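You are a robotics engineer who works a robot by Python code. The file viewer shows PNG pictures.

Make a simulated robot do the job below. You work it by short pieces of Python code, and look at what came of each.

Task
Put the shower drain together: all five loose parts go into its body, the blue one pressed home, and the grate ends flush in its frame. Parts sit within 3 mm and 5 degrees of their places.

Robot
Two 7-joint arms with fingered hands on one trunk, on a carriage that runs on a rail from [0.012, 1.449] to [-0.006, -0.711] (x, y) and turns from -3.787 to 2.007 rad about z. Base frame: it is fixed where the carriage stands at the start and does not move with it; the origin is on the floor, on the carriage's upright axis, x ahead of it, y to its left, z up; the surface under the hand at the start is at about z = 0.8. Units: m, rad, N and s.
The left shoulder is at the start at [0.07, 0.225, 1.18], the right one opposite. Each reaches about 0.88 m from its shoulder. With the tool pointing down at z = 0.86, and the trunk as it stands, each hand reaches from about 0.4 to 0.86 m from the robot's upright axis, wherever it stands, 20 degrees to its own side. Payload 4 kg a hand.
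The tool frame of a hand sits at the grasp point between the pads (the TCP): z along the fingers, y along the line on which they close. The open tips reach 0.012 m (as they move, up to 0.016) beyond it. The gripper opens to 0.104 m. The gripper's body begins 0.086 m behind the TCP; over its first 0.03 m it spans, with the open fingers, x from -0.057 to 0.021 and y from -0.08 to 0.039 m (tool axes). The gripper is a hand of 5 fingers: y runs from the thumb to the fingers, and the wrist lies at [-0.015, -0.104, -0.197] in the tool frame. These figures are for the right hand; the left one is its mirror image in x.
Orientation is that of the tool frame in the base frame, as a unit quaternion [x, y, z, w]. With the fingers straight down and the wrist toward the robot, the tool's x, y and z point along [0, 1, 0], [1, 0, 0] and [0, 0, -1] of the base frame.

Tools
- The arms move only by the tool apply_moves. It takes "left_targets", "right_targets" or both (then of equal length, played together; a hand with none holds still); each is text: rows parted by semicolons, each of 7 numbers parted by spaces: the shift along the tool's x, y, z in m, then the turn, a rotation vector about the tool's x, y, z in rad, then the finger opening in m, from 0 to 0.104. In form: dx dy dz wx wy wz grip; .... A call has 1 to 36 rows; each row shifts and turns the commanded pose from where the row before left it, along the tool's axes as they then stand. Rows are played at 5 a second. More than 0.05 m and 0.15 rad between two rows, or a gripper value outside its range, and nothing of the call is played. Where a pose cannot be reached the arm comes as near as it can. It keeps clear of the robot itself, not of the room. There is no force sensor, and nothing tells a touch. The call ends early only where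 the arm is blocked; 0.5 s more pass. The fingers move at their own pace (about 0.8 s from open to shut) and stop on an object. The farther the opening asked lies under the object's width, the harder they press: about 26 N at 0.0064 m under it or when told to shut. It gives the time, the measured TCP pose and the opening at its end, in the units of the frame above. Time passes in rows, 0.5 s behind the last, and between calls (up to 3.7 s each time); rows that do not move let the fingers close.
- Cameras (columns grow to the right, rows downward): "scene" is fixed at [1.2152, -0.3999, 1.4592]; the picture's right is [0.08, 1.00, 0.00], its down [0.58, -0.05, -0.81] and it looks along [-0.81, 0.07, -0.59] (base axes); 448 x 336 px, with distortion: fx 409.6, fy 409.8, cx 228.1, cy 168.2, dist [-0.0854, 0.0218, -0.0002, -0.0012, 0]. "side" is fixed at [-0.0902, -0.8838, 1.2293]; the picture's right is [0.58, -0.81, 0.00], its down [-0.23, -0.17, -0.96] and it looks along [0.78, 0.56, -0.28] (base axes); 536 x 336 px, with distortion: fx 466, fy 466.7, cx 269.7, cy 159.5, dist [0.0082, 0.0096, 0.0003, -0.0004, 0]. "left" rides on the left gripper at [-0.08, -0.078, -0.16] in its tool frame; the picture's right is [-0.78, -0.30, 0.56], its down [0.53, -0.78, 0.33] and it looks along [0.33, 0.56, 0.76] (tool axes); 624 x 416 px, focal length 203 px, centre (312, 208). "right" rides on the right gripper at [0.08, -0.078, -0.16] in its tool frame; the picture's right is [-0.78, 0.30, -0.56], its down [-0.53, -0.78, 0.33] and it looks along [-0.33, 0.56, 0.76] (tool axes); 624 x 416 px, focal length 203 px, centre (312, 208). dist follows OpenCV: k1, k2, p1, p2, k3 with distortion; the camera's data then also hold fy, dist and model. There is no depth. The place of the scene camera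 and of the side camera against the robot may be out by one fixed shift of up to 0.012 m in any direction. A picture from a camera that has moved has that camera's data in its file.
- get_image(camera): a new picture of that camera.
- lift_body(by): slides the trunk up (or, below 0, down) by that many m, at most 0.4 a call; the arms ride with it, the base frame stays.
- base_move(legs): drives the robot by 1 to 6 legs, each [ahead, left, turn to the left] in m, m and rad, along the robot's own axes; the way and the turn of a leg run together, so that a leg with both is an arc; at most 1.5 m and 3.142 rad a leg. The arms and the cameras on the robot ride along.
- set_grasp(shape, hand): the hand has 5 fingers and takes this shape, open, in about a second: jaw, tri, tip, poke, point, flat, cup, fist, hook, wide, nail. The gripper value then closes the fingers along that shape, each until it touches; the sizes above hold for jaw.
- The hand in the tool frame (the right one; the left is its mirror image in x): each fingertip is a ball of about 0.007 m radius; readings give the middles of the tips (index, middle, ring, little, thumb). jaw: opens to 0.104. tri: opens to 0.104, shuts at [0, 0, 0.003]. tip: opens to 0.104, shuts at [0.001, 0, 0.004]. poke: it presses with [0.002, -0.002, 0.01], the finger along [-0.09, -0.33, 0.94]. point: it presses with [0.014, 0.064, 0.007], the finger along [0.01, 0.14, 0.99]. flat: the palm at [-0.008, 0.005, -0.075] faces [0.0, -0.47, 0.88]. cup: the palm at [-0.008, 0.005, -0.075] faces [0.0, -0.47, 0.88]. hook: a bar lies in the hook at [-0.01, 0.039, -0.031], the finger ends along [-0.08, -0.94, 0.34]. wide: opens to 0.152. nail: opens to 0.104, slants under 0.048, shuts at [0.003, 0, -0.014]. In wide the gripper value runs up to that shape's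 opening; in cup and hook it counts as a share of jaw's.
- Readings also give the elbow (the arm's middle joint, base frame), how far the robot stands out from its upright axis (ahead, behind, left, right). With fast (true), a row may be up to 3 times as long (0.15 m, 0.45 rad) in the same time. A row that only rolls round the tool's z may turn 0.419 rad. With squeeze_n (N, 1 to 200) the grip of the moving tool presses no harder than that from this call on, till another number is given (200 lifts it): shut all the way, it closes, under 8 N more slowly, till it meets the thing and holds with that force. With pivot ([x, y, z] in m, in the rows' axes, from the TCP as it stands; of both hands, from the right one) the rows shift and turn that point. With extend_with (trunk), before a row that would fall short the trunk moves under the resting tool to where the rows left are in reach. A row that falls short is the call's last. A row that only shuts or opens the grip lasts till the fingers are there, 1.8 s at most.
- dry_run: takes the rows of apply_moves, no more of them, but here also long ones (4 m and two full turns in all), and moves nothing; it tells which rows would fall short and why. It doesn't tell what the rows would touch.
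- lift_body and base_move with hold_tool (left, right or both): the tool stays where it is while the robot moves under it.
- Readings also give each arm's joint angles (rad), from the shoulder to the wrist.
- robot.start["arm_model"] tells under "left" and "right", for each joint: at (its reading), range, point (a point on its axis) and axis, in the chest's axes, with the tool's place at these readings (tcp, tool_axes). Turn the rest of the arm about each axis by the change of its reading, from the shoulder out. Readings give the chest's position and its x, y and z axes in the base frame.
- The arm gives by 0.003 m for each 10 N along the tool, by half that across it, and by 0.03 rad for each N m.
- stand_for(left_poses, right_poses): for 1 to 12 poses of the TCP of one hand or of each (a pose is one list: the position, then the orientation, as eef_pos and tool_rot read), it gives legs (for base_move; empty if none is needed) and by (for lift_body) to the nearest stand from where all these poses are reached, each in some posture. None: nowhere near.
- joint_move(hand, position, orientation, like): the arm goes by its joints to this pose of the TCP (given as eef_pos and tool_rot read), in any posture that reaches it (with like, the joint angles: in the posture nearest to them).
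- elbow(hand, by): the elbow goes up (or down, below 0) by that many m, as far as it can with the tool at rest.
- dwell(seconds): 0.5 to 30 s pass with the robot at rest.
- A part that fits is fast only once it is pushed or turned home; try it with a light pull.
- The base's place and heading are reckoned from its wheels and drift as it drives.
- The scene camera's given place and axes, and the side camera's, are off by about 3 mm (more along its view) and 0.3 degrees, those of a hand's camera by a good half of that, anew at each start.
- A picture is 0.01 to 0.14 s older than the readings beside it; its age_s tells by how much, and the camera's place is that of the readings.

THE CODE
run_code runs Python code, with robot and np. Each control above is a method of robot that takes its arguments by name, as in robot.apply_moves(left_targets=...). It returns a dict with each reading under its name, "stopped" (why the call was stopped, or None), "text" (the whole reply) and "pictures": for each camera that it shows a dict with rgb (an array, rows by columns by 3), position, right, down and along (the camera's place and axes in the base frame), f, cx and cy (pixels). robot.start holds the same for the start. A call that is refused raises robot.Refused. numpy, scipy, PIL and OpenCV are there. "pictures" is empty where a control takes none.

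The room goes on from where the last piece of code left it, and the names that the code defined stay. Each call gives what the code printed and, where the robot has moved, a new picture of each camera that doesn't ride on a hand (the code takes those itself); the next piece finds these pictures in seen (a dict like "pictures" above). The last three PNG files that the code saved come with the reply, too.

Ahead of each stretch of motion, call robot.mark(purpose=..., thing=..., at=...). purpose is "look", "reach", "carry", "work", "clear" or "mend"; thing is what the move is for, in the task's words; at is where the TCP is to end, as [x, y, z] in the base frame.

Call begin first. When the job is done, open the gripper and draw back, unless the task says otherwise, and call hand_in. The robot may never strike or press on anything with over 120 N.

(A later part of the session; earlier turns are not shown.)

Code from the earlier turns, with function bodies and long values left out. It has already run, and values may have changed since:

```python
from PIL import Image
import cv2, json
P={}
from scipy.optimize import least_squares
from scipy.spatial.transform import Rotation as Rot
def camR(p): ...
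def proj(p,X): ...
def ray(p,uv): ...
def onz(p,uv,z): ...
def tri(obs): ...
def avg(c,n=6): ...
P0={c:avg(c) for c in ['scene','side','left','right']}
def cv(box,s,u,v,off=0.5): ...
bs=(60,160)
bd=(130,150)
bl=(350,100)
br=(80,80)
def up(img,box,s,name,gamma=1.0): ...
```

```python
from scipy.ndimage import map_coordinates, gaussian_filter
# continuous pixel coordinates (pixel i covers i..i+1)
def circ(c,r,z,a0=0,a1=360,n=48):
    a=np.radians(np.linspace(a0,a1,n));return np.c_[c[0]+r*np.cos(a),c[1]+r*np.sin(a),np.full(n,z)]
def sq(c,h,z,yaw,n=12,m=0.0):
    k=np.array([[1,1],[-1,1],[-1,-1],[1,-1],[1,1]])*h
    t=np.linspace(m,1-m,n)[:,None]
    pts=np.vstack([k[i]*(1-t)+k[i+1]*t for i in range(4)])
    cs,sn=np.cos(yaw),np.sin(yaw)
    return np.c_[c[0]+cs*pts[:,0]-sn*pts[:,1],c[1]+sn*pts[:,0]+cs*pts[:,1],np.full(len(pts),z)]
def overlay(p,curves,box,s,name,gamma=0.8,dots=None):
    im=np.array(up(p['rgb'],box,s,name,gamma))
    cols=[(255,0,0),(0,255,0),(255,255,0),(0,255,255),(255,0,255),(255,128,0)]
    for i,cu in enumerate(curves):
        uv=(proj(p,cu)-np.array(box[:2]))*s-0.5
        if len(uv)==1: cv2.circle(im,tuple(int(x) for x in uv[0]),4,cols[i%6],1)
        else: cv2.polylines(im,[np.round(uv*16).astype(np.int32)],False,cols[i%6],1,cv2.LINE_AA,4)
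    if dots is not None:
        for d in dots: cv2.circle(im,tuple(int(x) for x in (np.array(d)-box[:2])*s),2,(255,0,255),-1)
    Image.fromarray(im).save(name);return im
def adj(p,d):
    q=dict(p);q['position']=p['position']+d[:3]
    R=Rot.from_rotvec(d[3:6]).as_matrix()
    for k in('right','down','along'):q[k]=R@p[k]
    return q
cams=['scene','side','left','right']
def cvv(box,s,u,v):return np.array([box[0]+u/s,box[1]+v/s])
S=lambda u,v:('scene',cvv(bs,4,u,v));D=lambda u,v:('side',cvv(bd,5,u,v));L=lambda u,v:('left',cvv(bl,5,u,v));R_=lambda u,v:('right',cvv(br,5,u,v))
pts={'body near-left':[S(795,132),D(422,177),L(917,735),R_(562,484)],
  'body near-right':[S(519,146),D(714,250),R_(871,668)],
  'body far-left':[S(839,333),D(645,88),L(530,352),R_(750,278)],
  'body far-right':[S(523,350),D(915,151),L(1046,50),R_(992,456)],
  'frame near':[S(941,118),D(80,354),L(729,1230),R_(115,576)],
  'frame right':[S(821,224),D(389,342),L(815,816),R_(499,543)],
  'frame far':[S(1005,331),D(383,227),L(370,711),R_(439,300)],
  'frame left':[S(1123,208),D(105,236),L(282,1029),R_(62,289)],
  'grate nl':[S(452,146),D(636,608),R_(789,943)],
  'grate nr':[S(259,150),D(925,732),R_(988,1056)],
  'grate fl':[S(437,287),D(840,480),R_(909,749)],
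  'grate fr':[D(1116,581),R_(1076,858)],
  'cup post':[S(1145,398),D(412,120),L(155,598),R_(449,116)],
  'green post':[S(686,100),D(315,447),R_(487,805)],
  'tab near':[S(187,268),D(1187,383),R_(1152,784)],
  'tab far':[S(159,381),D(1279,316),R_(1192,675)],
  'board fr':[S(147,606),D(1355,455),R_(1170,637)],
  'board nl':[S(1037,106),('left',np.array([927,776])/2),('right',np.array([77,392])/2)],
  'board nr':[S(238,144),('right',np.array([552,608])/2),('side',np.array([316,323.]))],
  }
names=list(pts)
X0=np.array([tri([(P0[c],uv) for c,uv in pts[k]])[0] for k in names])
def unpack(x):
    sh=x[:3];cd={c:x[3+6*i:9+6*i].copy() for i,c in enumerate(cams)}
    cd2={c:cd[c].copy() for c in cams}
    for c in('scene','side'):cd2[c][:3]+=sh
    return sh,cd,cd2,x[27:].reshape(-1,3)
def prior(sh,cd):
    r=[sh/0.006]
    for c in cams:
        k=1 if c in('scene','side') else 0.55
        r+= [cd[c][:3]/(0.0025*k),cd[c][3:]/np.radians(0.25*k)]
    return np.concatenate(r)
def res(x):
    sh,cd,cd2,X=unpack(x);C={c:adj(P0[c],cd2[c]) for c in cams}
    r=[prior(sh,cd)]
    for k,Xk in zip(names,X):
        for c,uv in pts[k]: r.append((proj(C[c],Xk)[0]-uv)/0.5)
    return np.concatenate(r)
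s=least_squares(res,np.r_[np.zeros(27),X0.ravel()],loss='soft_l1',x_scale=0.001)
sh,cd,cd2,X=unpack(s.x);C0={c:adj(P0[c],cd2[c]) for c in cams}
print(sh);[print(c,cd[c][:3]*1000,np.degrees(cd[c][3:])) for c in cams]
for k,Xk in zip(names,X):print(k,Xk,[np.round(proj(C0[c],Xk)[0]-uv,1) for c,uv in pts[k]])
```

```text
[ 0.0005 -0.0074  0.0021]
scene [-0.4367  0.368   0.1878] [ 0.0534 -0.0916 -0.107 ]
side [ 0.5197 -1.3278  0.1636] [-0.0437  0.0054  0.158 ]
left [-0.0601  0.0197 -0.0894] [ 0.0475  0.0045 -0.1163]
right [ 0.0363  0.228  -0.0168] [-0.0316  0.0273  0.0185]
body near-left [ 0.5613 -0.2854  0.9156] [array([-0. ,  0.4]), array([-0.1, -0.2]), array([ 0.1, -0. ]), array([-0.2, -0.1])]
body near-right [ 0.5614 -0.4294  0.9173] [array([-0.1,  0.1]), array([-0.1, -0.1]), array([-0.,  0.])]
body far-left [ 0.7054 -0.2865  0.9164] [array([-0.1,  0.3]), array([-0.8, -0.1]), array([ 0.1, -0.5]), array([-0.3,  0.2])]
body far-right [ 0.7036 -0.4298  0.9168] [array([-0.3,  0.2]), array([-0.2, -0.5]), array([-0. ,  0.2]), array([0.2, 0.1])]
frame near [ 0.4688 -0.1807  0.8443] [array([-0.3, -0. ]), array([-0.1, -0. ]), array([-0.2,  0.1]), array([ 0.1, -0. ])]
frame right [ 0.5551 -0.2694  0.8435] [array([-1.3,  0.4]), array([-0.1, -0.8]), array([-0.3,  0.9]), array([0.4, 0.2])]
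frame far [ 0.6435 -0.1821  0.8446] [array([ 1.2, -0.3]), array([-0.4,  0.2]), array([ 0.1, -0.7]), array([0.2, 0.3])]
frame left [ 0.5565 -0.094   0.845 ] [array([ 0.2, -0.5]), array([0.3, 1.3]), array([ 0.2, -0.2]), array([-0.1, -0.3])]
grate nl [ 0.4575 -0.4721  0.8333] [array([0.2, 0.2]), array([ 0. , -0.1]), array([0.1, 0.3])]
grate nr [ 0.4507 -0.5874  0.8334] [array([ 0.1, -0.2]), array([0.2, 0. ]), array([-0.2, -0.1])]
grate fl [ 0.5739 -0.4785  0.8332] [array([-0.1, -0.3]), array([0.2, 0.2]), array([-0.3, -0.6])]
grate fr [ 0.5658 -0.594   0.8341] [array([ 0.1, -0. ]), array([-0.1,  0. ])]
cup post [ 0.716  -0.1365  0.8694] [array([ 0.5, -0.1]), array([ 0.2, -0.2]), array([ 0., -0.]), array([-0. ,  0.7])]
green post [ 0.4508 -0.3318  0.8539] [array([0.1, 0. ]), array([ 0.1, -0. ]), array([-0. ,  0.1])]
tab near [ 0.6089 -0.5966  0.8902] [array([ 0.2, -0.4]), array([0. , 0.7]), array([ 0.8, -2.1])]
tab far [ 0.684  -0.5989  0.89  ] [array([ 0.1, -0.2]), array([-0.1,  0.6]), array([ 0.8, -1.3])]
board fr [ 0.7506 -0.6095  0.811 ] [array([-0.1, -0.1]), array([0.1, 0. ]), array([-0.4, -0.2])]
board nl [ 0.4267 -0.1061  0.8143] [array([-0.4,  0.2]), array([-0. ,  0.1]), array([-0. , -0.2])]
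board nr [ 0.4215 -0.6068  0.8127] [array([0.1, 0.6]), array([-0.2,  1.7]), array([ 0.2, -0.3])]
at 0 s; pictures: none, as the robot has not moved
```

```python
def fitcirc(obs,x0,C=None,fix={}):
    C=C or C0
    keys=['x','y','z','r']
    free=[i for i,k in enumerate(keys) if k not in fix]
    def full(v):
        x=np.array(x0,float);x[free]=v
        for k in fix:x[keys.index(k)]=fix[k]
        return x
    def r(v):
        x=full(v);out=[]
        for c,uv in obs:
            q=proj(C[c],circ(x[:2],x[3],x[2],n=721))
            d=np.linalg.norm(q-uv,axis=1);i=min(d.argmin(),719)
            t=q[i+1]-q[i];t/=np.linalg.norm(t);out.append(t[0]*(uv-q[i])[1]-t[1]*(uv-q[i])[0])
        return np.array(out)
    s=least_squares(r,np.array(x0,float)[free],x_scale=0.001,diff_step=None,loss='soft_l1',f_scale=0.5)
    return full(s.x),np.round(np.sqrt(np.mean(s.fun**2)),2)
D8a=lambda u,v:('side',cvv((245,200),8,u,v));D8b=lambda u,v:('side',cvv((135,160),8,u,v));S10=lambda u,v:('scene',cvv((70,185),10,u,v))
print('bore top',fitcirc([L(712,385),L(1050,196),L(1335,380),L(1020,567),R_(681,440),R_(770,364),R_(918,490),R_(825,576),D8b(825,180),D8b(1040,108),D8b(1250,178),D8b(1040,247),S(557,240),S(668,163),S(780,235),S(668,315)],[.633,-.357,.915,.052]))
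print('step top inner',fitcirc([L(960,257),L(1255,410),L(1150,290),L(760,335),D8b(1030,195),D8b(880,218),D8b(1190,218),S(668,197),R_(770,395),R_(895,495)],[.633,-.357,.895,.048],fix={'x':.633,'y':-.3575}))
print('low ring inner',fitcirc([L(900,390),L(1085,500),L(745,455),L(1020,420),R_(750,477),R_(835,545)],[.633,-.357,.83,.04],fix={'x':.633,'y':-.3575}))
print('low ring outer',fitcirc([L(910,360),L(1125,500),L(730,425),L(1050,395),R_(750,460),R_(852,545),S(665,290)],[.633,-.357,.83,.04],fix={'x':.633,'y':-.3575}))
print('cup rim outer',fitcirc([L(67,600),L(165,511),L(262,610),L(165,697),R_(339,105),R_(420,55),R_(548,150),R_(480,199),S(1057,400),S(1135,343),S(1231,415),S(1150,473),D8b(488,130),D8b(620,88),D8b(755,125),D8b(620,168)],[.716,-.1365,.865,.04]))
print('cup bottom',fitcirc([L(200,720),L(286,630),R_(475,263),R_(380,235),S(1130,538),S(1046,462),D8b(620,320)],[.716,-.1365,.812,.04],fix={'x':.716,'y':-.1365}))
print('blue flange',fitcirc([D8a(805,212),D8a(1020,130),D8a(1303,258),D8a(1090,338),S10(65,680),S10(440,420),S10(632,570),S10(280,828),R_(1078,715),R_(1145,639),R_(1236,745),R_(1170,819)],[.646,-.598,.875,.05]))
print('blue hole',fitcirc([D8a(1050,185),D8a(1167,238),D8a(1060,277),S10(220,640),S10(385,530),S10(480,600),R_(1125,720),R_(1155,686),R_(1196,735),R_(1165,769)],[.646,-.598,.875,.022]))
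print('blue bottom',fitcirc([D8a(917,465),D8a(1060,527),D8a(1157,490),D8a(970,510),S10(380,918),S10(538,800),S10(290,875),S10(480,885)],[.646,-.598,.812,.025]))
print('green flange',fitcirc([D8b(333,725),D8b(500,650),D8b(600,700),D8b(450,780),R_(394,825),R_(490,744),R_(566,810),R_(470,887),S(638,122),S(735,122),L(1250,1060),L(1370,982),L(1370,1208)],[.451,-.332,.835,.03]))
print('green hole',fitcirc([D8b(374,718),D8b(555,703),D8b(460,752),R_(421,820),R_(485,767),R_(539,812),R_(475,863),L(1315,1075)],[.451,-.332,.835,.02]))
print('green bottom',fitcirc([D8b(372,812),D8b(460,838),D8b(562,795),D8b(530,825)],[.451,-.332,.812,.02],fix={'x':.451,'y':-.332}))
print('frame hole',fitcirc([L(361,905),L(505,785),L(717,975),L(580,1097),R_(135,425),R_(285,324),R_(441,430),R_(300,533),D8b(160,405),D8b(527,380),D8b(330,462),S(884,220),S(965,165),S(1058,228),S(975,285)],[.556,-.181,.842,.048]))
print('frame hole bottom',fitcirc([L(428,880),L(480,1010),L(580,1075),R_(290,357),R_(200,395),D8b(360,402),S(965,197)],[.556,-.181,.812,.048],fix={'x':.556,'y':-.1815}))
```

```text
bore top (array([ 0.6326, -0.3577,  0.9169,  0.0547]), np.float64(0.37))
step top inner (array([ 0.633 , -0.3575,  0.8944,  0.0505]), np.float64(0.52))
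low ring inner (array([ 0.633 , -0.3575,  0.8222,  0.0415]), np.float64(0.42))
low ring outer (array([ 0.633 , -0.3575,  0.8302,  0.0482]), np.float64(0.52))
cup rim outer (array([ 0.7161, -0.1368,  0.8641,  0.041 ]), np.float64(0.21))
cup bottom (array([ 0.716 , -0.1365,  0.8158,  0.041 ]), np.float64(0.26))
blue flange (array([ 0.6467, -0.5976,  0.874 ,  0.0545]), np.float64(0.19))
blue hole (array([ 0.6477, -0.5979,  0.8731,  0.0249]), np.float64(0.2))
blue bottom (array([ 0.6462, -0.5979,  0.8145,  0.0269]), np.float64(0.34))
green flange (array([ 0.451 , -0.3312,  0.8341,  0.03  ]), np.float64(0.29))
green hole (array([ 0.4506, -0.3308,  0.8351,  0.0205]), np.float64(0.11))
green bottom (array([ 0.451 , -0.332 ,  0.816 ,  0.0234]), np.float64(0.52))
frame hole (array([ 0.5565, -0.1814,  0.8408,  0.0494]), np.float64(0.29))
frame hole bottom (array([ 0.556 , -0.1815,  0.8234,  0.0389]), np.float64(2.74))
at 0 s; pictures: none, as the robot has not moved
```

```python
up(P0['side']['rgb'],(0,0,300,230),5,'a.png',0.8)
up(P0['scene']['rgb'],(300,0,448,336),4,'b.png',0.8)
up(P0['right']['rgb'],(0,0,200,170),6,'c.png',0.8)
print(robot.start['text'])
```

```text
time_s: 0.0
left_eef_pos: [0.6183, -0.1004, 1.1258]
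left_tool_rot: [0.706, 0.708, 0.0, 0.0]
left_gripper_width: 0.1039
left_shape: jaw
left_fingertips: [[-0.0064, 0.0582, 0.0037], [0.0112, 0.0583, 0.0035], [0.0277, 0.06, 0.0002], [0.0432, 0.0572, -0.0199], [0.0002, -0.0589, 0.002]]
left_joint angles: [1.454, -0.133, -0.916, 1.25, 0.569, -1.843, 0.96]
left_elbow: [0.4023, 0.1625, 1.1504]
right_eef_pos: [0.4329, -0.4515, 1.1866]
right_tool_rot: [0.707, 0.708, 0.0, 0.001]
right_gripper_width: 0.1037
right_shape: jaw
right_fingertips: [[0.0053, 0.0586, 0.0031], [-0.011, 0.059, 0.0033], [-0.0275, 0.0585, -0.0002], [-0.0436, 0.0564, -0.0186], [0.0001, -0.0591, 0.0015]]
right_joint angles: [0.223, 1.592, 0.431, 1.937, 1.592, -1.571, 0.375]
right_elbow: [0.0821, -0.5646, 1.2016]
trunk travel left (down, up): [-0.675, 0.265]
robot x, y, heading: [-0.0036, 0.0036, -0.003]
stands out: [0.693, 0.228, 1.67, 0.932]
chest position: [-0.0003, 0.0015, 1.1805]
chest axes: [[1.0, 0.0, 0.0], [0.0, 1.0, 0.0], [0.0, 0.0, 1.0]]
at 0 s; pictures: a.png, b.png, c.png
```

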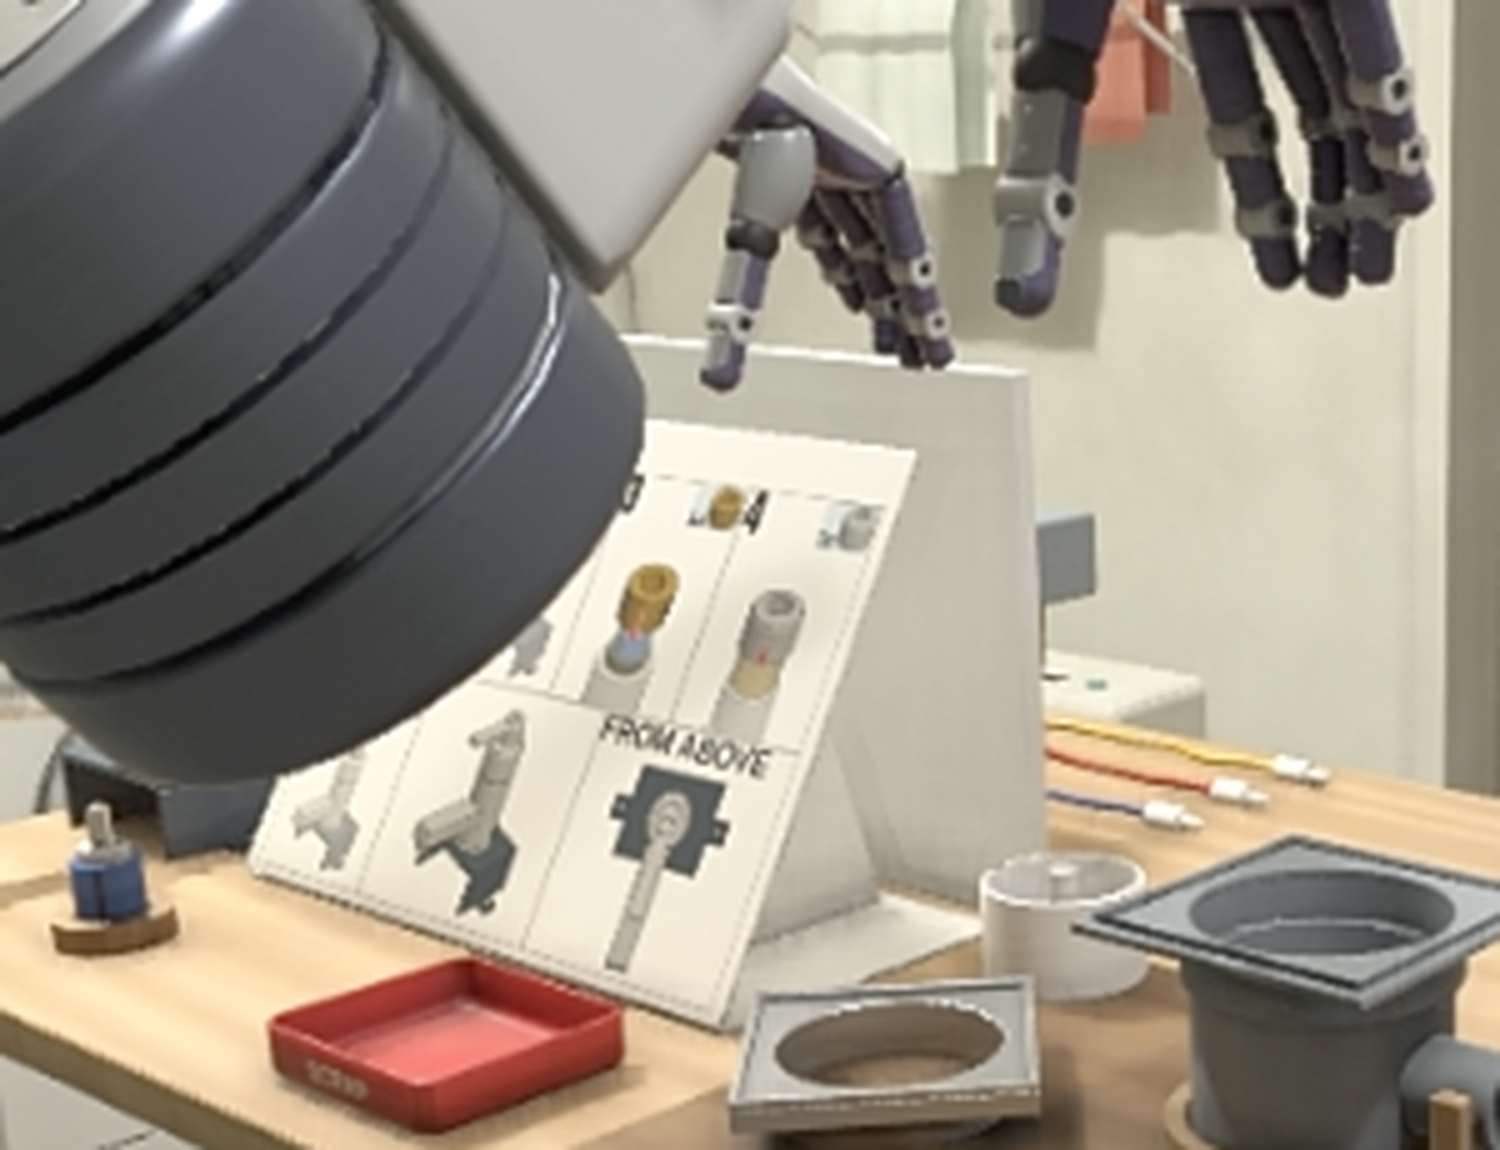

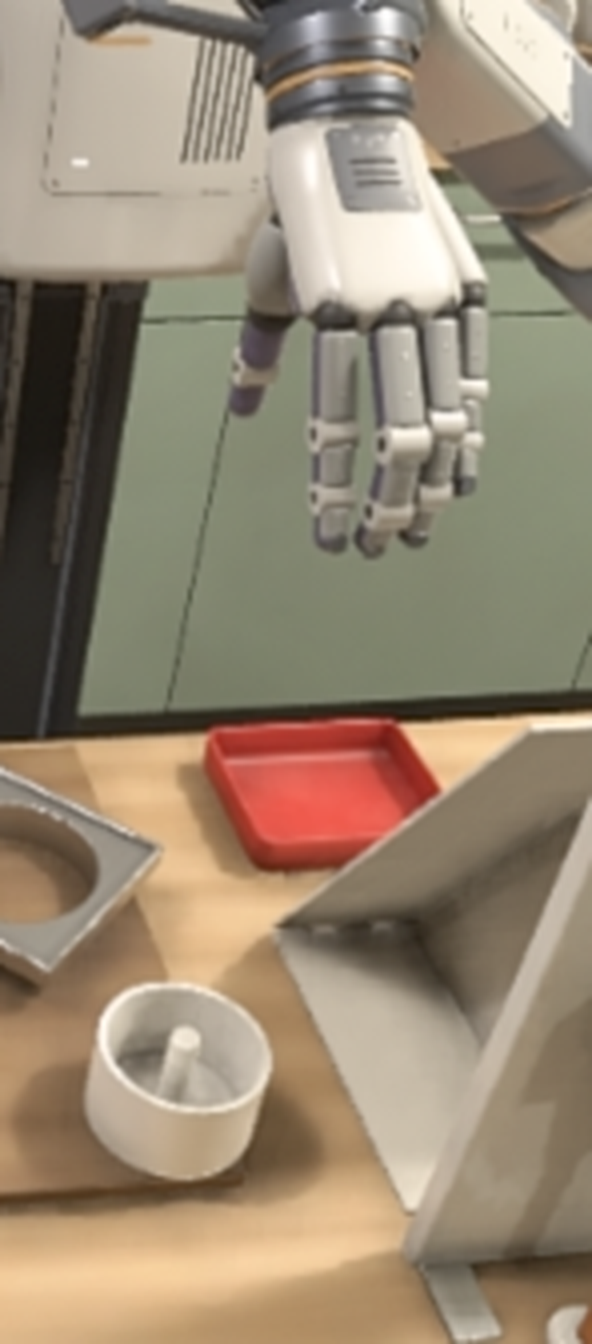

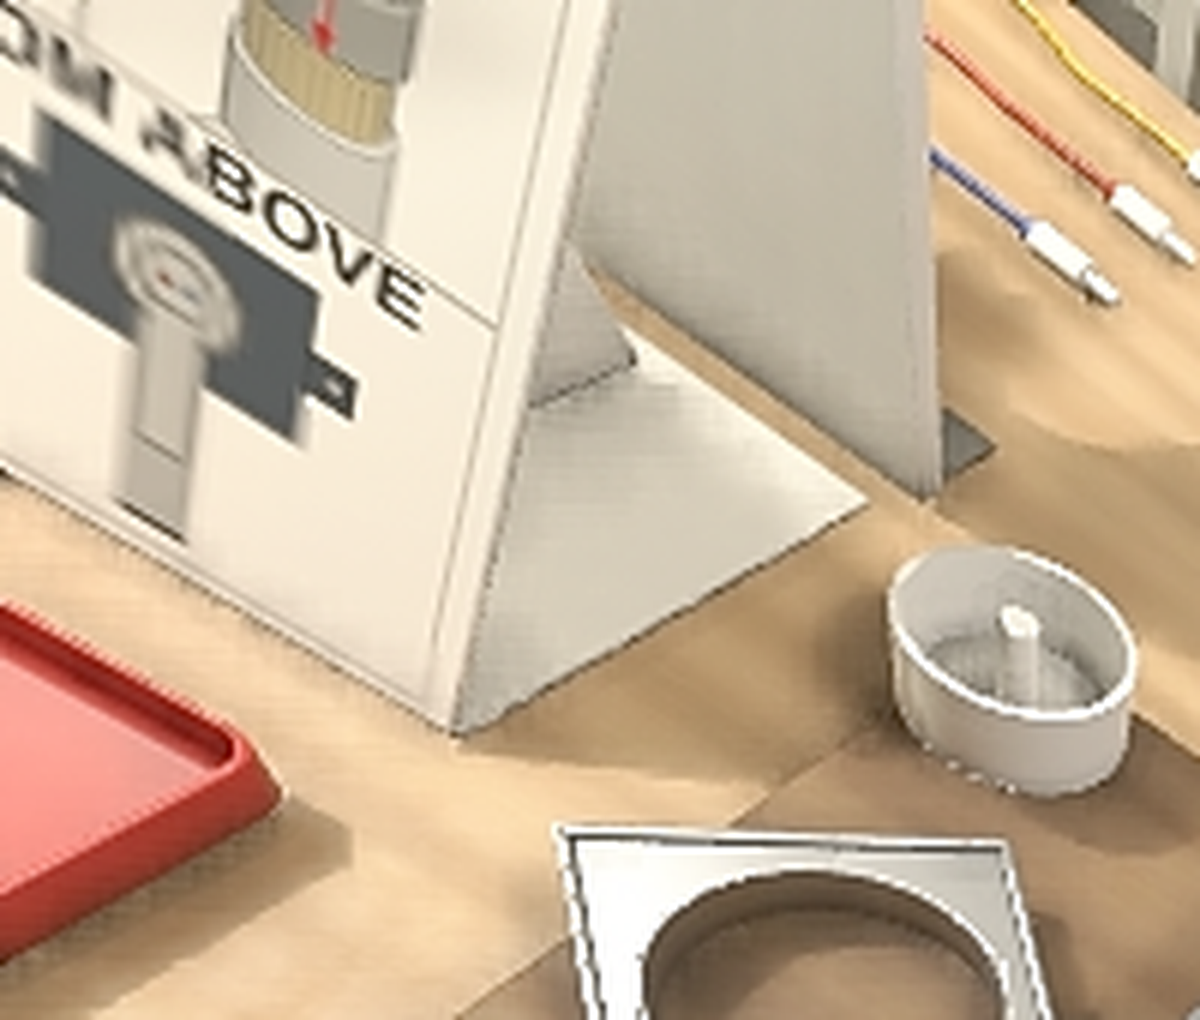

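```python
a=lambda u,v:(C0['side'],cvv((0,0),5,u,v));b=lambda u,v:(C0['scene'],cvv((300,0),4,u,v));c=lambda u,v:(C0['right'],cvv((0,0),6,u,v))
print('card foot',tri([a(722,1030),b(277,930),c(455,737)]))
print('card top',tri([a(915,452),b(530,728)]))
print('panel foot',tri([b(410,1258),c(928,500)]))
Xp=tri([b(410,1258),c(928,500)])[0]
v=ray(C0['side'],[cvv((0,0),5,1028,372)])[0];t=(Xp[0]-C0['side']['position'][0])/v[0];print('panel top',C0['side']['position']+t*v)
def T(r,h):
    return np.array(r[h+'_eef_pos']),Rot.from_quat(r[h+'_tool_rot'])
pl,Rl=T(robot.start,'left')
for n,o in {'idx tip':[a(936,352),b(331,538)],'idx dip':[a(937,321),b(312,500)],'idx pip':[a(923,268),b(312,436)],'idx mcp':[a(897,175),b(335,315)],'th tip':[a(720,372),b(244,402)],'th ip':[a(742,323),b(237,368)],'th mcp':[a(753,238),b(268,305)]}.items():
    X,e=tri(o);print(n,Rl.inv().apply(X-pl),e)
```

```text
card foot (array([ 0.5855, -0.0297,  0.801 ]), [array([-0.2,  0.2]), array([-0.6,  0.1]), array([-0.4, -0.8])])
card top (array([ 0.7328, -0.0312,  1.0632]), [array([0.4, 0.5]), array([ 0.5, -0.8])])
panel foot (array([ 0.7993, -0.0405,  0.7968]), [array([-0.3,  0.1]), array([-0.2, -0.2])])
panel top [ 0.7993 -0.0463  1.0993]
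idx tip [-0.0073  0.0579  0.0039] [array([0.3, 0.5]), array([ 0.4, -0.7])]
idx dip [-0.0158  0.0512 -0.0107] [array([0.4, 0.6]), array([ 0.4, -0.9])]
idx pip [-0.0176  0.0422 -0.0348] [array([0.3, 0.6]), array([ 0.4, -0.8])]
idx mcp [-0.0142  0.0308 -0.0779] [array([-0.4, -0.9]), array([-0.5,  1.3])]
th tip [-0.0009 -0.0613  0.0028] [array([0.3, 0.5]), array([ 0.3, -0.6])]
th ip [-0.0102 -0.0556 -0.0174] [array([0.3, 0.5]), array([ 0.3, -0.6])]
th mcp [-0.0069 -0.0443 -0.0519] [array([0.1, 0.2]), array([ 0.1, -0.2])]
at 0 s; pictures: none, as the robot has not moved
```

```python
from scipy.interpolate import CubicSpline, PchipInterpolator
from scipy.spatial.transform import Slerp
R0=Rot.from_matrix(np.array([[0,1,0],[1,0,0],[0,0,-1.]]).T)
def ori(yaw,lean=0,pitch=0):
    # yaw about base z (deg); lean>0: wrist toward tool +x; pitch>0: wrist toward tool +y
    return Rot.from_euler('z',yaw,degrees=True)*R0*Rot.from_euler('y',-lean,degrees=True)*Rot.from_euler('x',pitch,degrees=True)
print(ori(0,15).apply([0,0,-1]),ori(0,0,15).apply([0,0,-1]))
CMD={'left':[np.array(robot.start['left_eef_pos']),ori(0),0.104],'right':[np.array(robot.start['right_eef_pos']),ori(0),0.104]}
LAST=robot.start
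def path(h,wps,n=None,vmax=0.04,wmax=0.12,ease=True,start=None):
    p0,r0,g0=start or CMD[h]
    ps=np.array([p0]+[np.array(w[0],float) for w in wps]);rs=Rot.concatenate([r0]+[w[1] for w in wps]);gs=np.array([g0]+[w[2] for w in wps])
    seg=np.maximum(np.maximum(np.linalg.norm(np.diff(ps,axis=0),axis=1)/vmax,(rs[:-1].inv()*rs[1:]).magnitude()/wmax),1e-3)
    s=np.r_[0,np.cumsum(seg)]
    f=PchipInterpolator(s,ps) if len(s)>2 else (lambda t:ps[0]+np.outer(t/s[-1],ps[1]-ps[0]))
    sl=Slerp(s,rs)
    N=n or max(2,int(np.ceil(s[-1]*(1.25 if ease else 1))))
    while True:
        u=np.arange(1,N+1)/N
        if ease: u=0.55*u+0.45*(0.5-0.5*np.cos(np.pi*u))
        t=np.clip(u*s[-1],0,s[-1]);Pp=f(t);Rr=sl(t);G=np.interp(t,s,gs)
        d=np.linalg.norm(np.diff(np.vstack([p0,Pp]),axis=0),axis=1).max()
        ra=Rot.concatenate([r0,Rr]);w=(ra[:-1].inv()*ra[1:]).magnitude().max()
        if (d<0.049 and w<0.147) or n: break
        N+=1
    return [(Pp[i],Rr[i],G[i]) for i in range(N)]
def rows(h,seq):
    p,r,g=CMD[h];out=[]
    for P_,R2,G in seq:
        d=r.inv().apply(P_-p);w=(r.inv()*R2).as_rotvec()
        out.append(' '.join('%.5f'%v for v in np.r_[d,w,G]));p,r=P_,R2
    return '; '.join(out)
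def show(r,h='right'):
    p,R=T(r,h)
    print('t',r['time_s'],'stopped',r['stopped'],h,p,'meas-cmd mm',np.round((p-CMD[h][0])*1000,1),'rot deg',np.round(np.degrees((R*CMD[h][1].inv()).as_rotvec()),2),'grip',r[h+'_gripper_width'])
    print(' tips',r[h+'_fingertips'],'elbow',r[h+'_elbow'],'chest',r['chest position'],'q',r[h+'_joint angles'])
def go(right=None,left=None,**kw):
    global LAST
    a={}
    if right:a['right_targets']=rows('right',right)
    if left:a['left_targets']=rows('left',left)
    r=robot.apply_moves(**a,**kw);LAST=r
    if right:CMD['right']=list(right[-1])
    if left:CMD['left']=list(left[-1])
    if right:show(r,'right')
    if left:show(r,'left')
    if r['stopped']:print(r['text'])
    return r
def dry(right=None,left=None):
    a={}
    if right:a['right_targets']=rows('right',right)
    if left:a['left_targets']=rows('left',left)
    print(robot.dry_run(**a)['text'])
CUP=np.array([0.7161,-0.1368]);BODY=np.array([0.6328,-0.3577])
robot.mark(purpose='reach',thing='white cup',at=[CUP[0],CUP[1],0.862])
r=robot.set_grasp(shape='tip',hand='right');LAST=r;show(r)
dry(right=[(np.r_[CUP,0.95],ori(45,15),0.04),(np.r_[CUP,0.86],ori(45,15),0.04),(np.r_[CUP,0.99],ori(45,15),0.04),(np.r_[BODY,0.99],ori(30,15),0.04),(np.r_[BODY,0.87],ori(30,15),0.04)])
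P1={c:avg(c,4) for c in ['scene','side','right']}
up(P1['side']['rgb'],(180,0,320,80),9,'a.png',0.7)
up(P1['scene']['rgb'],(110,0,220,80),10,'b.png',0.7)
up(P1['right']['rgb'],(240,130,480,350),5,'c.png',0.7)
```

```text
[0.     0.2588 0.9659] [0.2588 0.     0.9659]
t 0.9 stopped None right [ 0.4328 -0.4515  1.1867] meas-cmd mm [-0.1  0.   0.1] rot deg [-0.08 -0.08  0.08] grip 0.1031
 tips [[0.0008, 0.0584, 0.0024], [-0.0088, -0.0037, -0.0417], [-0.0251, -0.0072, -0.0494], [-0.0366, -0.0092, -0.0557], [0.0001, -0.0591, 0.0015]] elbow [0.0821, -0.5646, 1.2016] chest [-0.0003, 0.0015, 1.1805] q [0.223, 1.592, 0.431, 1.937, 1.592, -1.571, 0.375]
right hand would fall short: row 1, 2, 3 (row 1: joint 1, 2 at its end (1 is at the shoulder); short by 0.055 m and 0.105 rad; another posture of the arm reaches the last pose; with extend_with the robot looks for a place from which the rows are in reach)
right fingertips at the last pose, as now bent (base frame): [[0.682, -0.328, 0.866], [0.627, -0.357, 0.912], [0.631, -0.371, 0.924], [0.635, -0.38, 0.933], [0.581, -0.387, 0.867]]
at 1 s; pictures: scene, side, a.png, b.png, c.png
```

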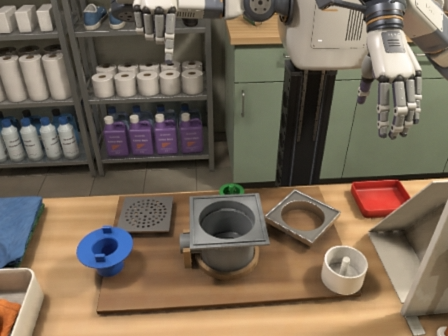

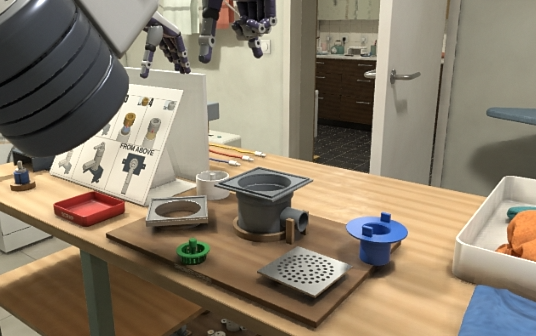

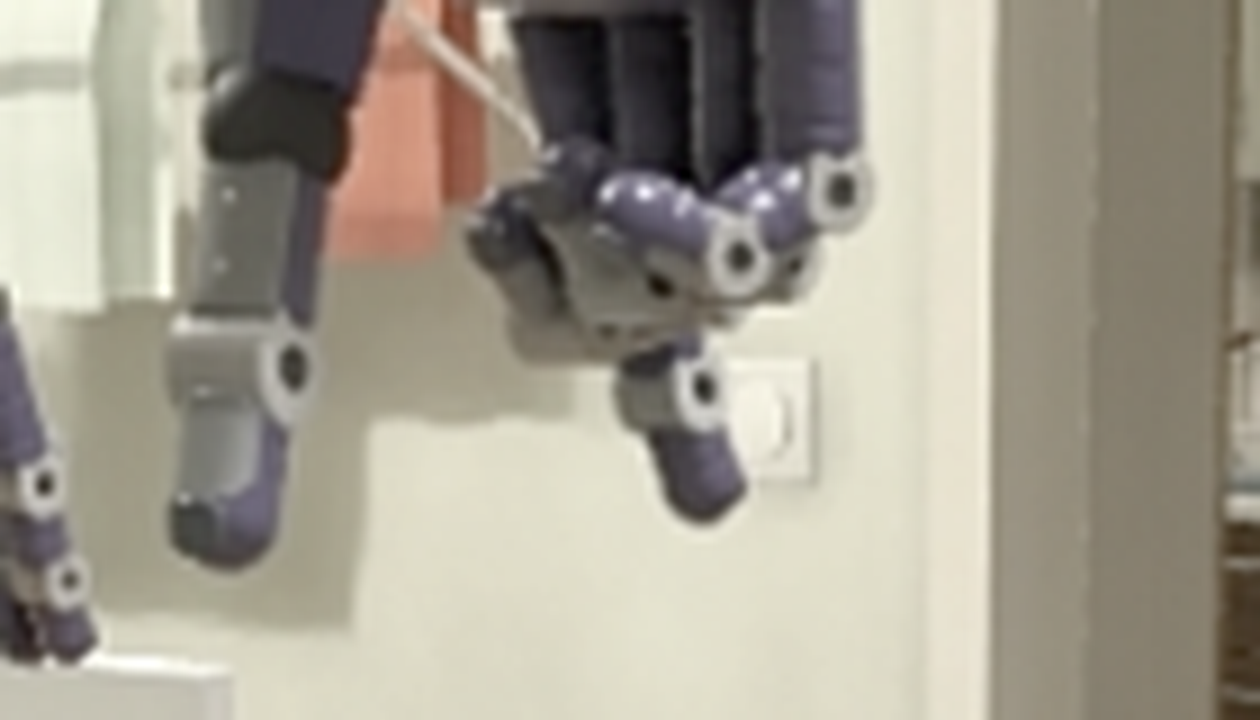

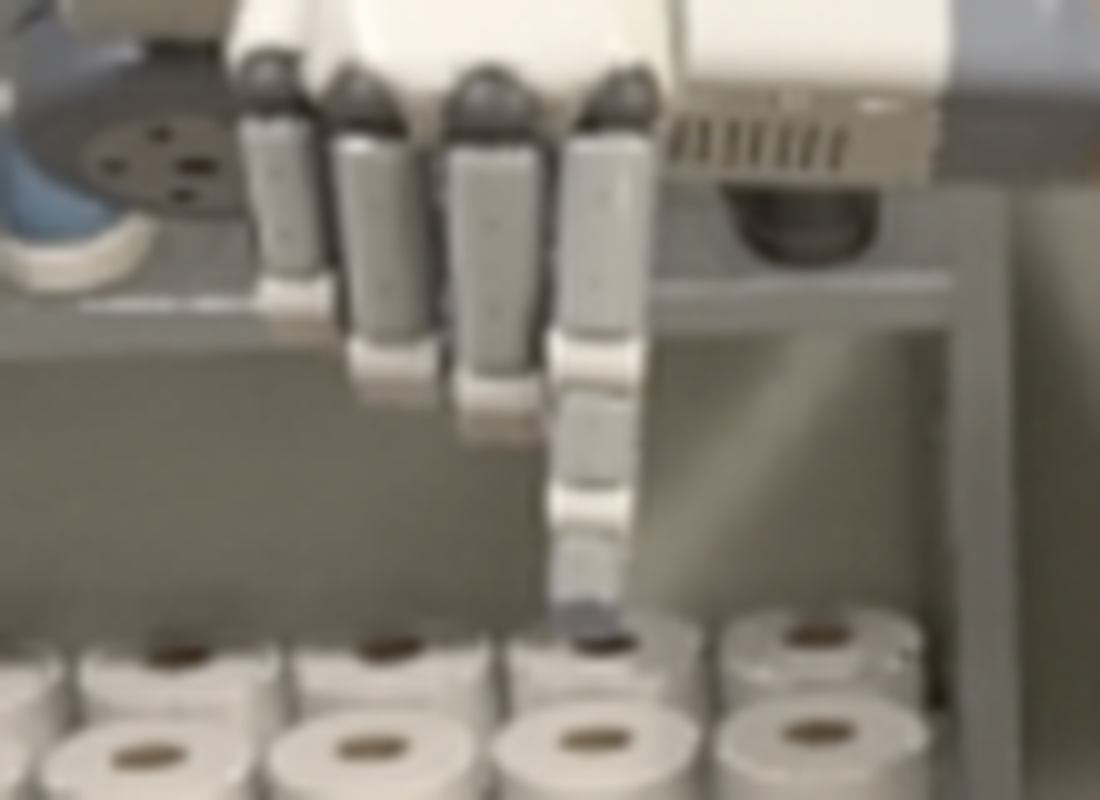

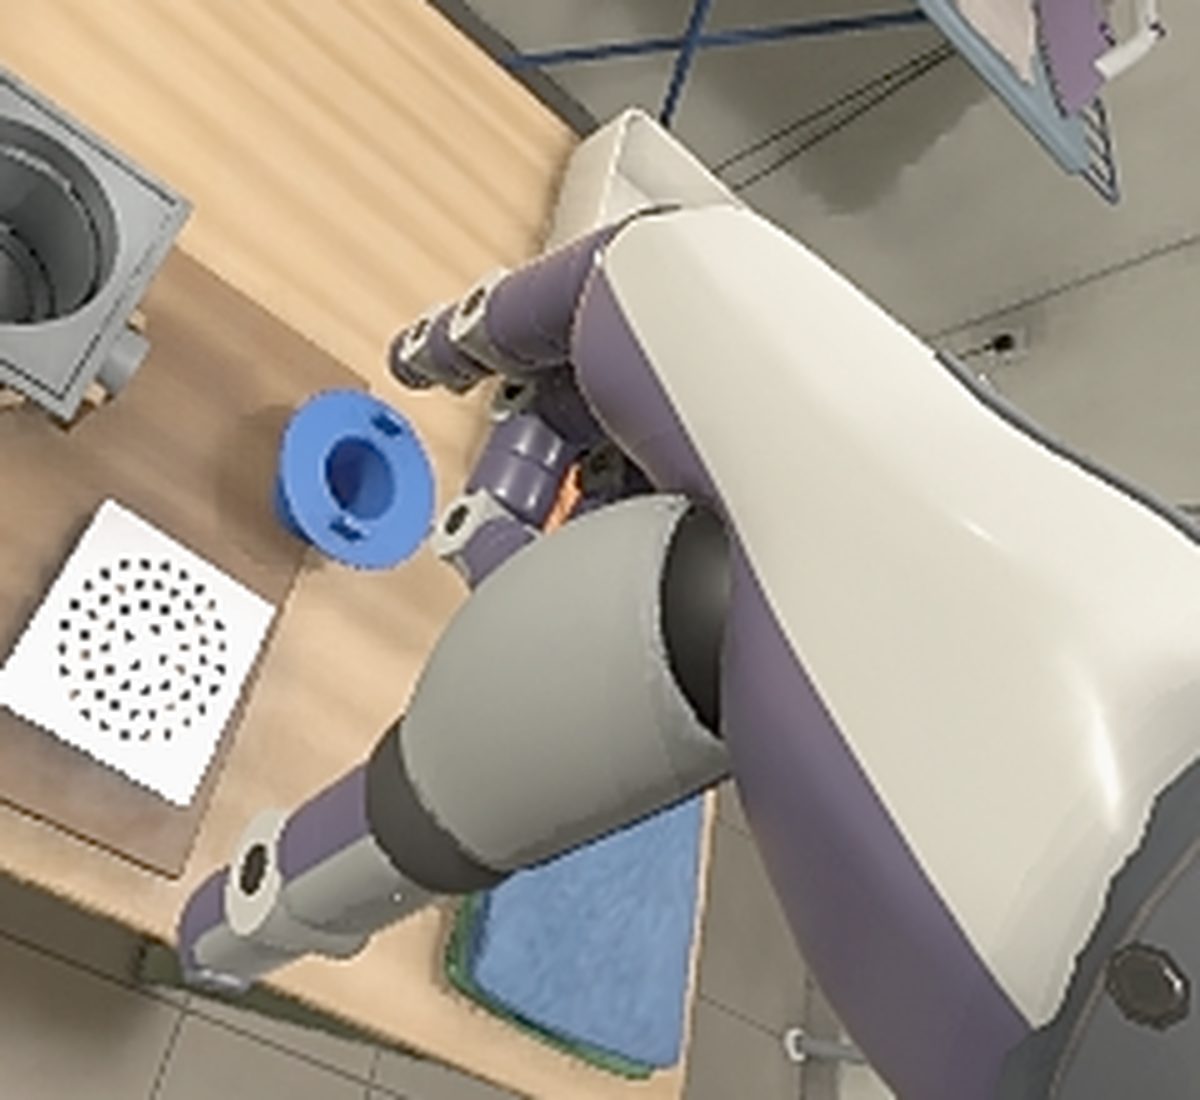

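```python
AM=robot.start['arm_model']
def fk(h,q,chest=np.array([0,0,1.18])):
    m=AM[h];R=np.eye(3);t=np.zeros(3);pts=[]
    for i in range(7):
        a=np.array(m['axis'][i]);a=a/np.linalg.norm(a);p=np.array(m['point'][i])
        pts.append(R@p+t+chest)
        Ri=Rot.from_rotvec(a*(q[i]-m['at'][i])).as_matrix()
        t=t+R@(p-Ri@p);R=R@Ri
    return R@np.array(m['tcp'])+t+chest,Rot.from_matrix(R@np.array(m['tool_axes']).T),np.array(pts)
def ik(h,p,Rr,q0,chest=np.array([0,0,1.18]),w=0.002,qref=None):
    rg=np.array(AM[h]['range']);qref=q0 if qref is None else qref
    def f(q):
        P_,R_,_=fk(h,q,chest);return np.r_[P_-p,0.3*(R_*Rr.inv()).as_rotvec(),w*(q-qref)]
    s=least_squares(f,np.clip(q0,rg[:,0]+.02,rg[:,1]-.02),bounds=(rg[:,0]+.01,rg[:,1]-.01))
    return s.x,np.linalg.norm(s.fun[:6])
rng=np.random.default_rng(0)
for name,p,Rr in [('cup',np.r_[CUP,.86],ori(45,10)),('cup',np.r_[CUP,.99],ori(45,10)),('body',np.r_[BODY,.87],ori(20,10)),('blue',np.array([.647,-.598,.885]),ori(0))]:
    print(name)
    for q0 in [[.223,1.592,.431,1.937,1.592,-1.571,.375],[1.2,.6,-.8,1.2,.8,-1.5,.5],[.8,.3,-.3,1.2,1.2,-1.5,.3],[1.5,.9,-1.3,1.2,1.5,-1.5,0]]:
        q,e=ik('right',p,Rr,np.array(q0));print('  ',np.round(q,2),round(e,4),fk('right',q)[2][3])
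for yw,ln in [(45,0),(45,10),(30,10),(60,10)]:
    seq=path('right',[(np.r_[CUP,0.95],ori(yw,ln),0.04)])
    print(yw,ln,len(seq));dry(right=seq+path('right',[(np.r_[CUP,0.86],ori(yw,ln),0.04)],start=seq[-1]))
```

```text
cup
   [ 0.91  0.31 -0.65  1.17  0.79 -1.16 -0.42] 0.0001 [ 0.3385 -0.3174  0.9919]
   [ 1.02  0.42 -0.92  1.17  0.96 -1.04 -0.3 ] 0.0 [ 0.3474 -0.3478  1.0252]
   [ 0.92  0.32 -0.68  1.17  0.81 -1.15 -0.4 ] 0.0 [ 0.3395 -0.3214  0.9953]
   [ 1.24  0.51 -1.36  1.17  1.22 -0.84 -0.17] 0.0 [ 0.3619 -0.3727  1.085 ]
cup
   [ 1.11  0.33 -0.63  1.25  0.86 -1.39 -0.33] 0.0001 [ 0.3684 -0.3243  1.0492]
   [ 1.2   0.42 -0.85  1.25  1.01 -1.29 -0.25] 0.0 [ 0.3695 -0.3511  1.0777]
   [ 1.11  0.33 -0.64  1.25  0.86 -1.39 -0.33] 0.0 [ 0.3685 -0.3252  1.05  ]
   [ 1.43  0.54 -1.3   1.25  1.31 -1.06 -0.14] 0.0 [ 0.3702 -0.3818  1.1436]
body
   [ 0.61  0.77 -0.42  1.57  0.78 -1.21 -0.09] 0.0 [ 0.2285 -0.455   0.985 ]
   [ 0.82  0.96 -0.83  1.57  0.94 -1.03  0.09] 0.0 [ 0.2311 -0.4945  1.048 ]
   [ 0.6   0.75 -0.39  1.57  0.77 -1.23 -0.11] 0.0 [ 0.2287 -0.4512  0.9808]
   [ 1.16  1.06 -1.34  1.57  1.06 -0.84  0.23] 0.0 [ 0.2411 -0.5113  1.1106]
blue
   [ 0.85  0.85 -0.25  0.84  1.   -1.14 -0.43] 0.0001 [ 0.2541 -0.4779  1.0451]
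   [ 0.91  0.94 -0.5   0.84  1.19 -1.05 -0.38] 0.0 [ 0.2458 -0.493   1.0646]
   [ 0.86  0.86 -0.27  0.84  1.02 -1.13 -0.43] 0.0 [ 0.2534 -0.4791  1.0465]
   [ 1.18  1.07 -1.19  0.84  1.62 -0.85 -0.34] 0.0 [ 0.2398 -0.5137  1.1178]
45 0 16
right hand would fall short: row 14, 15, 16, 17, 18, 19 (row 14: joint 1, 2 at its end (1 is at the shoulder); short by 0.019 m and 0.035 rad; another posture of the arm reaches the last pose; with extend_with the robot looks for a place from which the rows are in reach)
right fingertips at the last pose, as now bent (base frame): [[0.756, -0.095, 0.856], [0.719, -0.146, 0.901], [0.727, -0.16, 0.909], [0.735, -0.169, 0.915], [0.674, -0.178, 0.857]]
45 10 16
right hand would fall short: row 14, 15, 16, 17, 18, 19 (row 14: joint 1, 2 at its end (1 is at the shoulder); short by 0.014 m and 0.017 rad; another posture of the arm reaches the last pose; with extend_with the robot looks for a place from which the rows are in reach)
right fingertips at the last pose, as now bent (base frame): [[0.756, -0.095, 0.856], [0.714, -0.14, 0.902], [0.721, -0.153, 0.913], [0.728, -0.161, 0.921], [0.674, -0.178, 0.857]]
30 10 16
right hand would fall short: row 14, 15, 16, 17, 18, 19 (row 14: joint 1, 2 at its end (1 is at the shoulder); short by 0.019 m and 0.017 rad; another posture of the arm reaches the last pose; with extend_with the robot looks for a place from which the rows are in reach)
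right fingertips at the last pose, as now bent (base frame): [[0.765, -0.107, 0.856], [0.713, -0.14, 0.902], [0.717, -0.154, 0.913], [0.721, -0.164, 0.921], [0.665, -0.166, 0.857]]
60 10 16
right hand would fall short: row 14, 15, 16, 17, 18, 19 (row 14: joint 1, 2 at its end (1 is at the shoulder); short by 0.016 m and 0.035 rad; another posture of the arm reaches the last pose; with extend_with the robot looks for a place from which the rows are in reach)
right fingertips at the last pose, as now bent (base frame): [[0.744, -0.086, 0.856], [0.715, -0.14, 0.902], [0.725, -0.151, 0.913], [0.734, -0.157, 0.921], [0.686, -0.187, 0.857]]
at 1 s; pictures: scene, side
```

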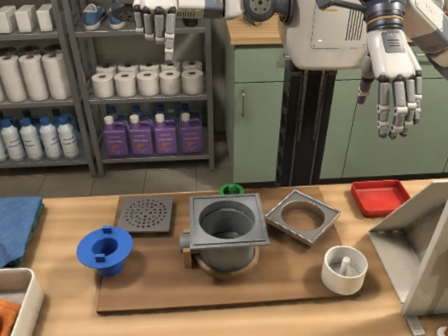

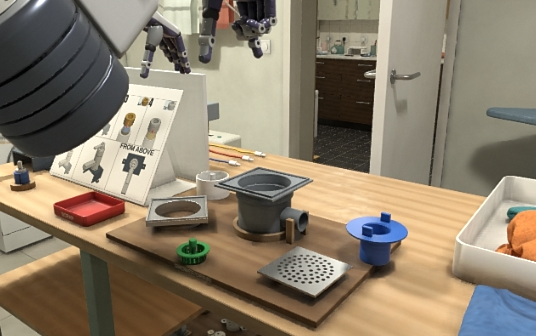

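```python
import re
def dryt(right=None,left=None):
    a={}
    if right:a['right_targets']=rows('right',right)
    if left:a['left_targets']=rows('left',left)
    return robot.dry_run(**a)
for mid,ym in [((0.45,-0.44,1.10),5),((0.45,-0.36,1.08),15),((0.50,-0.45,1.05),0),((0.45,-0.33,1.15),30),((0.43,-0.42,1.05),20),((0.55,-0.45,1.12),0)]:
    seq=path('right',[(mid,ori(ym,3),0.08),(np.r_[CUP-[0.02,0.03],0.99],ori(42,10),0.045),(np.r_[CUP,0.91],ori(45,10),0.04)])
    d=dryt(right=seq);print(mid,len(seq),d['text'][:200])
print(d.keys())
qa=np.array(LAST['right_joint angles']);qb=ik('right',np.r_[CUP,0.97],ori(45,10),np.array([1.2,.42,-.85,1.25,1.01,-1.29,-.25]))[0]
for t in np.linspace(0,1,9):
    p,R,J=fk('right',qa+(qb-qa)*t);print(p,R.apply([0,0,1]),J[3])
```

```text
(0.45, -0.44, 1.1) 18 right hand would fall short: row 15, 16, 17, 18 (row 15: joint 1, 2 at its end (1 is at the shoulder); short by 0.025 m and 0.035 rad; another posture of the arm reaches the last pose; with extend_wit
(0.45, -0.36, 1.08) 18 right hand would fall short: row 14, 15, 16, 17, 18 (row 14: joint 1, 2 at its end (1 is at the shoulder); short by 0.003 m and 0.0 rad; another posture of the arm reaches the last pose; with extend_w
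(0.5, -0.45, 1.05) 20 right hand would fall short: row 16, 17, 18, 19, 20 (row 16: joint 1, 2 at its end (1 is at the shoulder); short by 0.008 m and 0.017 rad; another posture of the arm reaches the last pose; with extend
(0.45, -0.33, 1.15) 19 right hand would fall short: row 16, 17, 18, 19 (row 16: joint 1, 2 at its end (1 is at the shoulder); short by 0.027 m and 0.017 rad; another posture of the arm reaches the last pose; with extend_wit
(0.43, -0.42, 1.05) 20 every row is in reach
right fingertips at the last pose, as now bent (base frame): [[0.756, -0.095, 0.906], [0.714, -0.141, 0.952], [0.721, -0.154, 0.963], [0.728, -0.162, 0.971], [0.674, -0.179, 0.90
(0.55, -0.45, 1.12) 18 right hand would fall short: row 15, 16, 17, 18 (row 15: joint 1, 2 at its end (1 is at the shoulder); short by 0.026 m and 0.035 rad; another posture of the arm reaches the last pose; with extend_wit
dict_keys(['stopped', 'text', 'right hand would fall short', 'right fingertips at the last pose, as now bent (base frame)', 'pictures'])
[ 0.432  -0.451   1.1861] [ 0.0004  0.0002 -1.    ] [ 0.0843 -0.5648  1.1992]
[ 0.4618 -0.4706  1.1455] [ 0.0163  0.0946 -0.9954] [ 0.1005 -0.5631  1.1516]
[ 0.4978 -0.4706  1.0996] [ 0.0175  0.1653 -0.9861] [ 0.1272 -0.5533  1.1092]
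[ 0.5388 -0.4494  1.0545] [ 0.0061  0.2069 -0.9783] [ 0.1623 -0.5356  1.0748]
[ 0.5822 -0.4084  1.0155] [-0.0108  0.2141 -0.9768] [ 0.2034 -0.5104  1.0504]
[ 0.6241 -0.3511  0.9865] [-0.022   0.1828 -0.9829] [ 0.2474 -0.4785  1.0375]
[ 0.6615 -0.2828  0.9693] [-0.0128  0.1124 -0.9936] [ 0.2913 -0.4406  1.0365]
[ 0.6923 -0.2096  0.964 ] [ 0.0318  0.007  -0.9995] [ 0.3316 -0.3979  1.047 ]
[ 0.7161 -0.1368  0.97  ] [ 0.1228 -0.1228 -0.9848] [ 0.3657 -0.3513  1.0675]
at 1 s; pictures: scene, side
```

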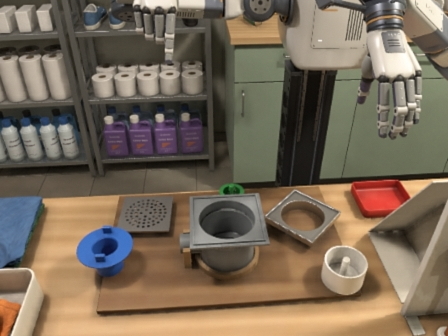

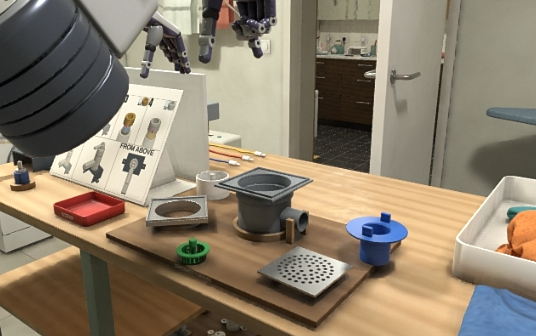

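```python
LT=np.array([0.48,0.13,1.14])
robot.mark(purpose='clear',thing='white cup',at=LT.tolist())
go(left=path('left',[(LT,ori(-20),0.104)]))
pa=np.r_[CUP-[0.015,0.02],0.99];Ra=ori(45,10)
robot.mark(purpose='reach',thing='white cup',at=[CUP[0],CUP[1],0.862])
r=robot.joint_move(hand='right',position=pa.tolist(),orientation=Ra.as_quat().tolist(),like=[1.2,.42,-.85,1.25,1.01,-1.29,-.25])
LAST=r;CMD['right']=[pa,Ra,0.104];show(r)
P2={c:avg(c,4) for c in ['scene','side','right']};P2['r']=r
Image.fromarray(P2['right']['rgb']).resize((1248,832),Image.BICUBIC).save('c.png')
```

```text
t 3.2 stopped None left [0.4773 0.1306 1.1398] meas-cmd mm [-2.7  0.6 -0.2] rot deg [-0.15 -0.38  0.05] grip 0.1037
 tips [[-0.0064, 0.0582, 0.0037], [0.0112, 0.0583, 0.0035], [0.0277, 0.06, 0.0002], [0.0432, 0.0572, -0.0199], [0.0002, -0.0589, 0.002]] elbow [0.3253, 0.448, 1.1705] chest [0.0, 0.0004, 1.1819] q [1.477, 0.764, -0.918, 2.138, 1.279, -1.724, 0.883]
t 6.0 stopped None right [ 0.7014 -0.1564  0.9897] meas-cmd mm [ 0.3  0.4 -0.3] rot deg [0.1  0.14 0.01] grip 0.1039
 tips [[0.0012, 0.058, 0.0018], [-0.0089, -0.0036, -0.0467], [-0.0248, -0.0071, -0.0549], [-0.0373, -0.0079, -0.0623], [0.0004, -0.0599, 0.0022]] elbow [0.3591, -0.3718, 1.0674] chest [0.0, -0.0004, 1.1794] q [1.157, 0.482, -0.81, 1.332, 1.018, -1.314, -0.25]
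at 6 s; pictures: scene, side, c.png
```

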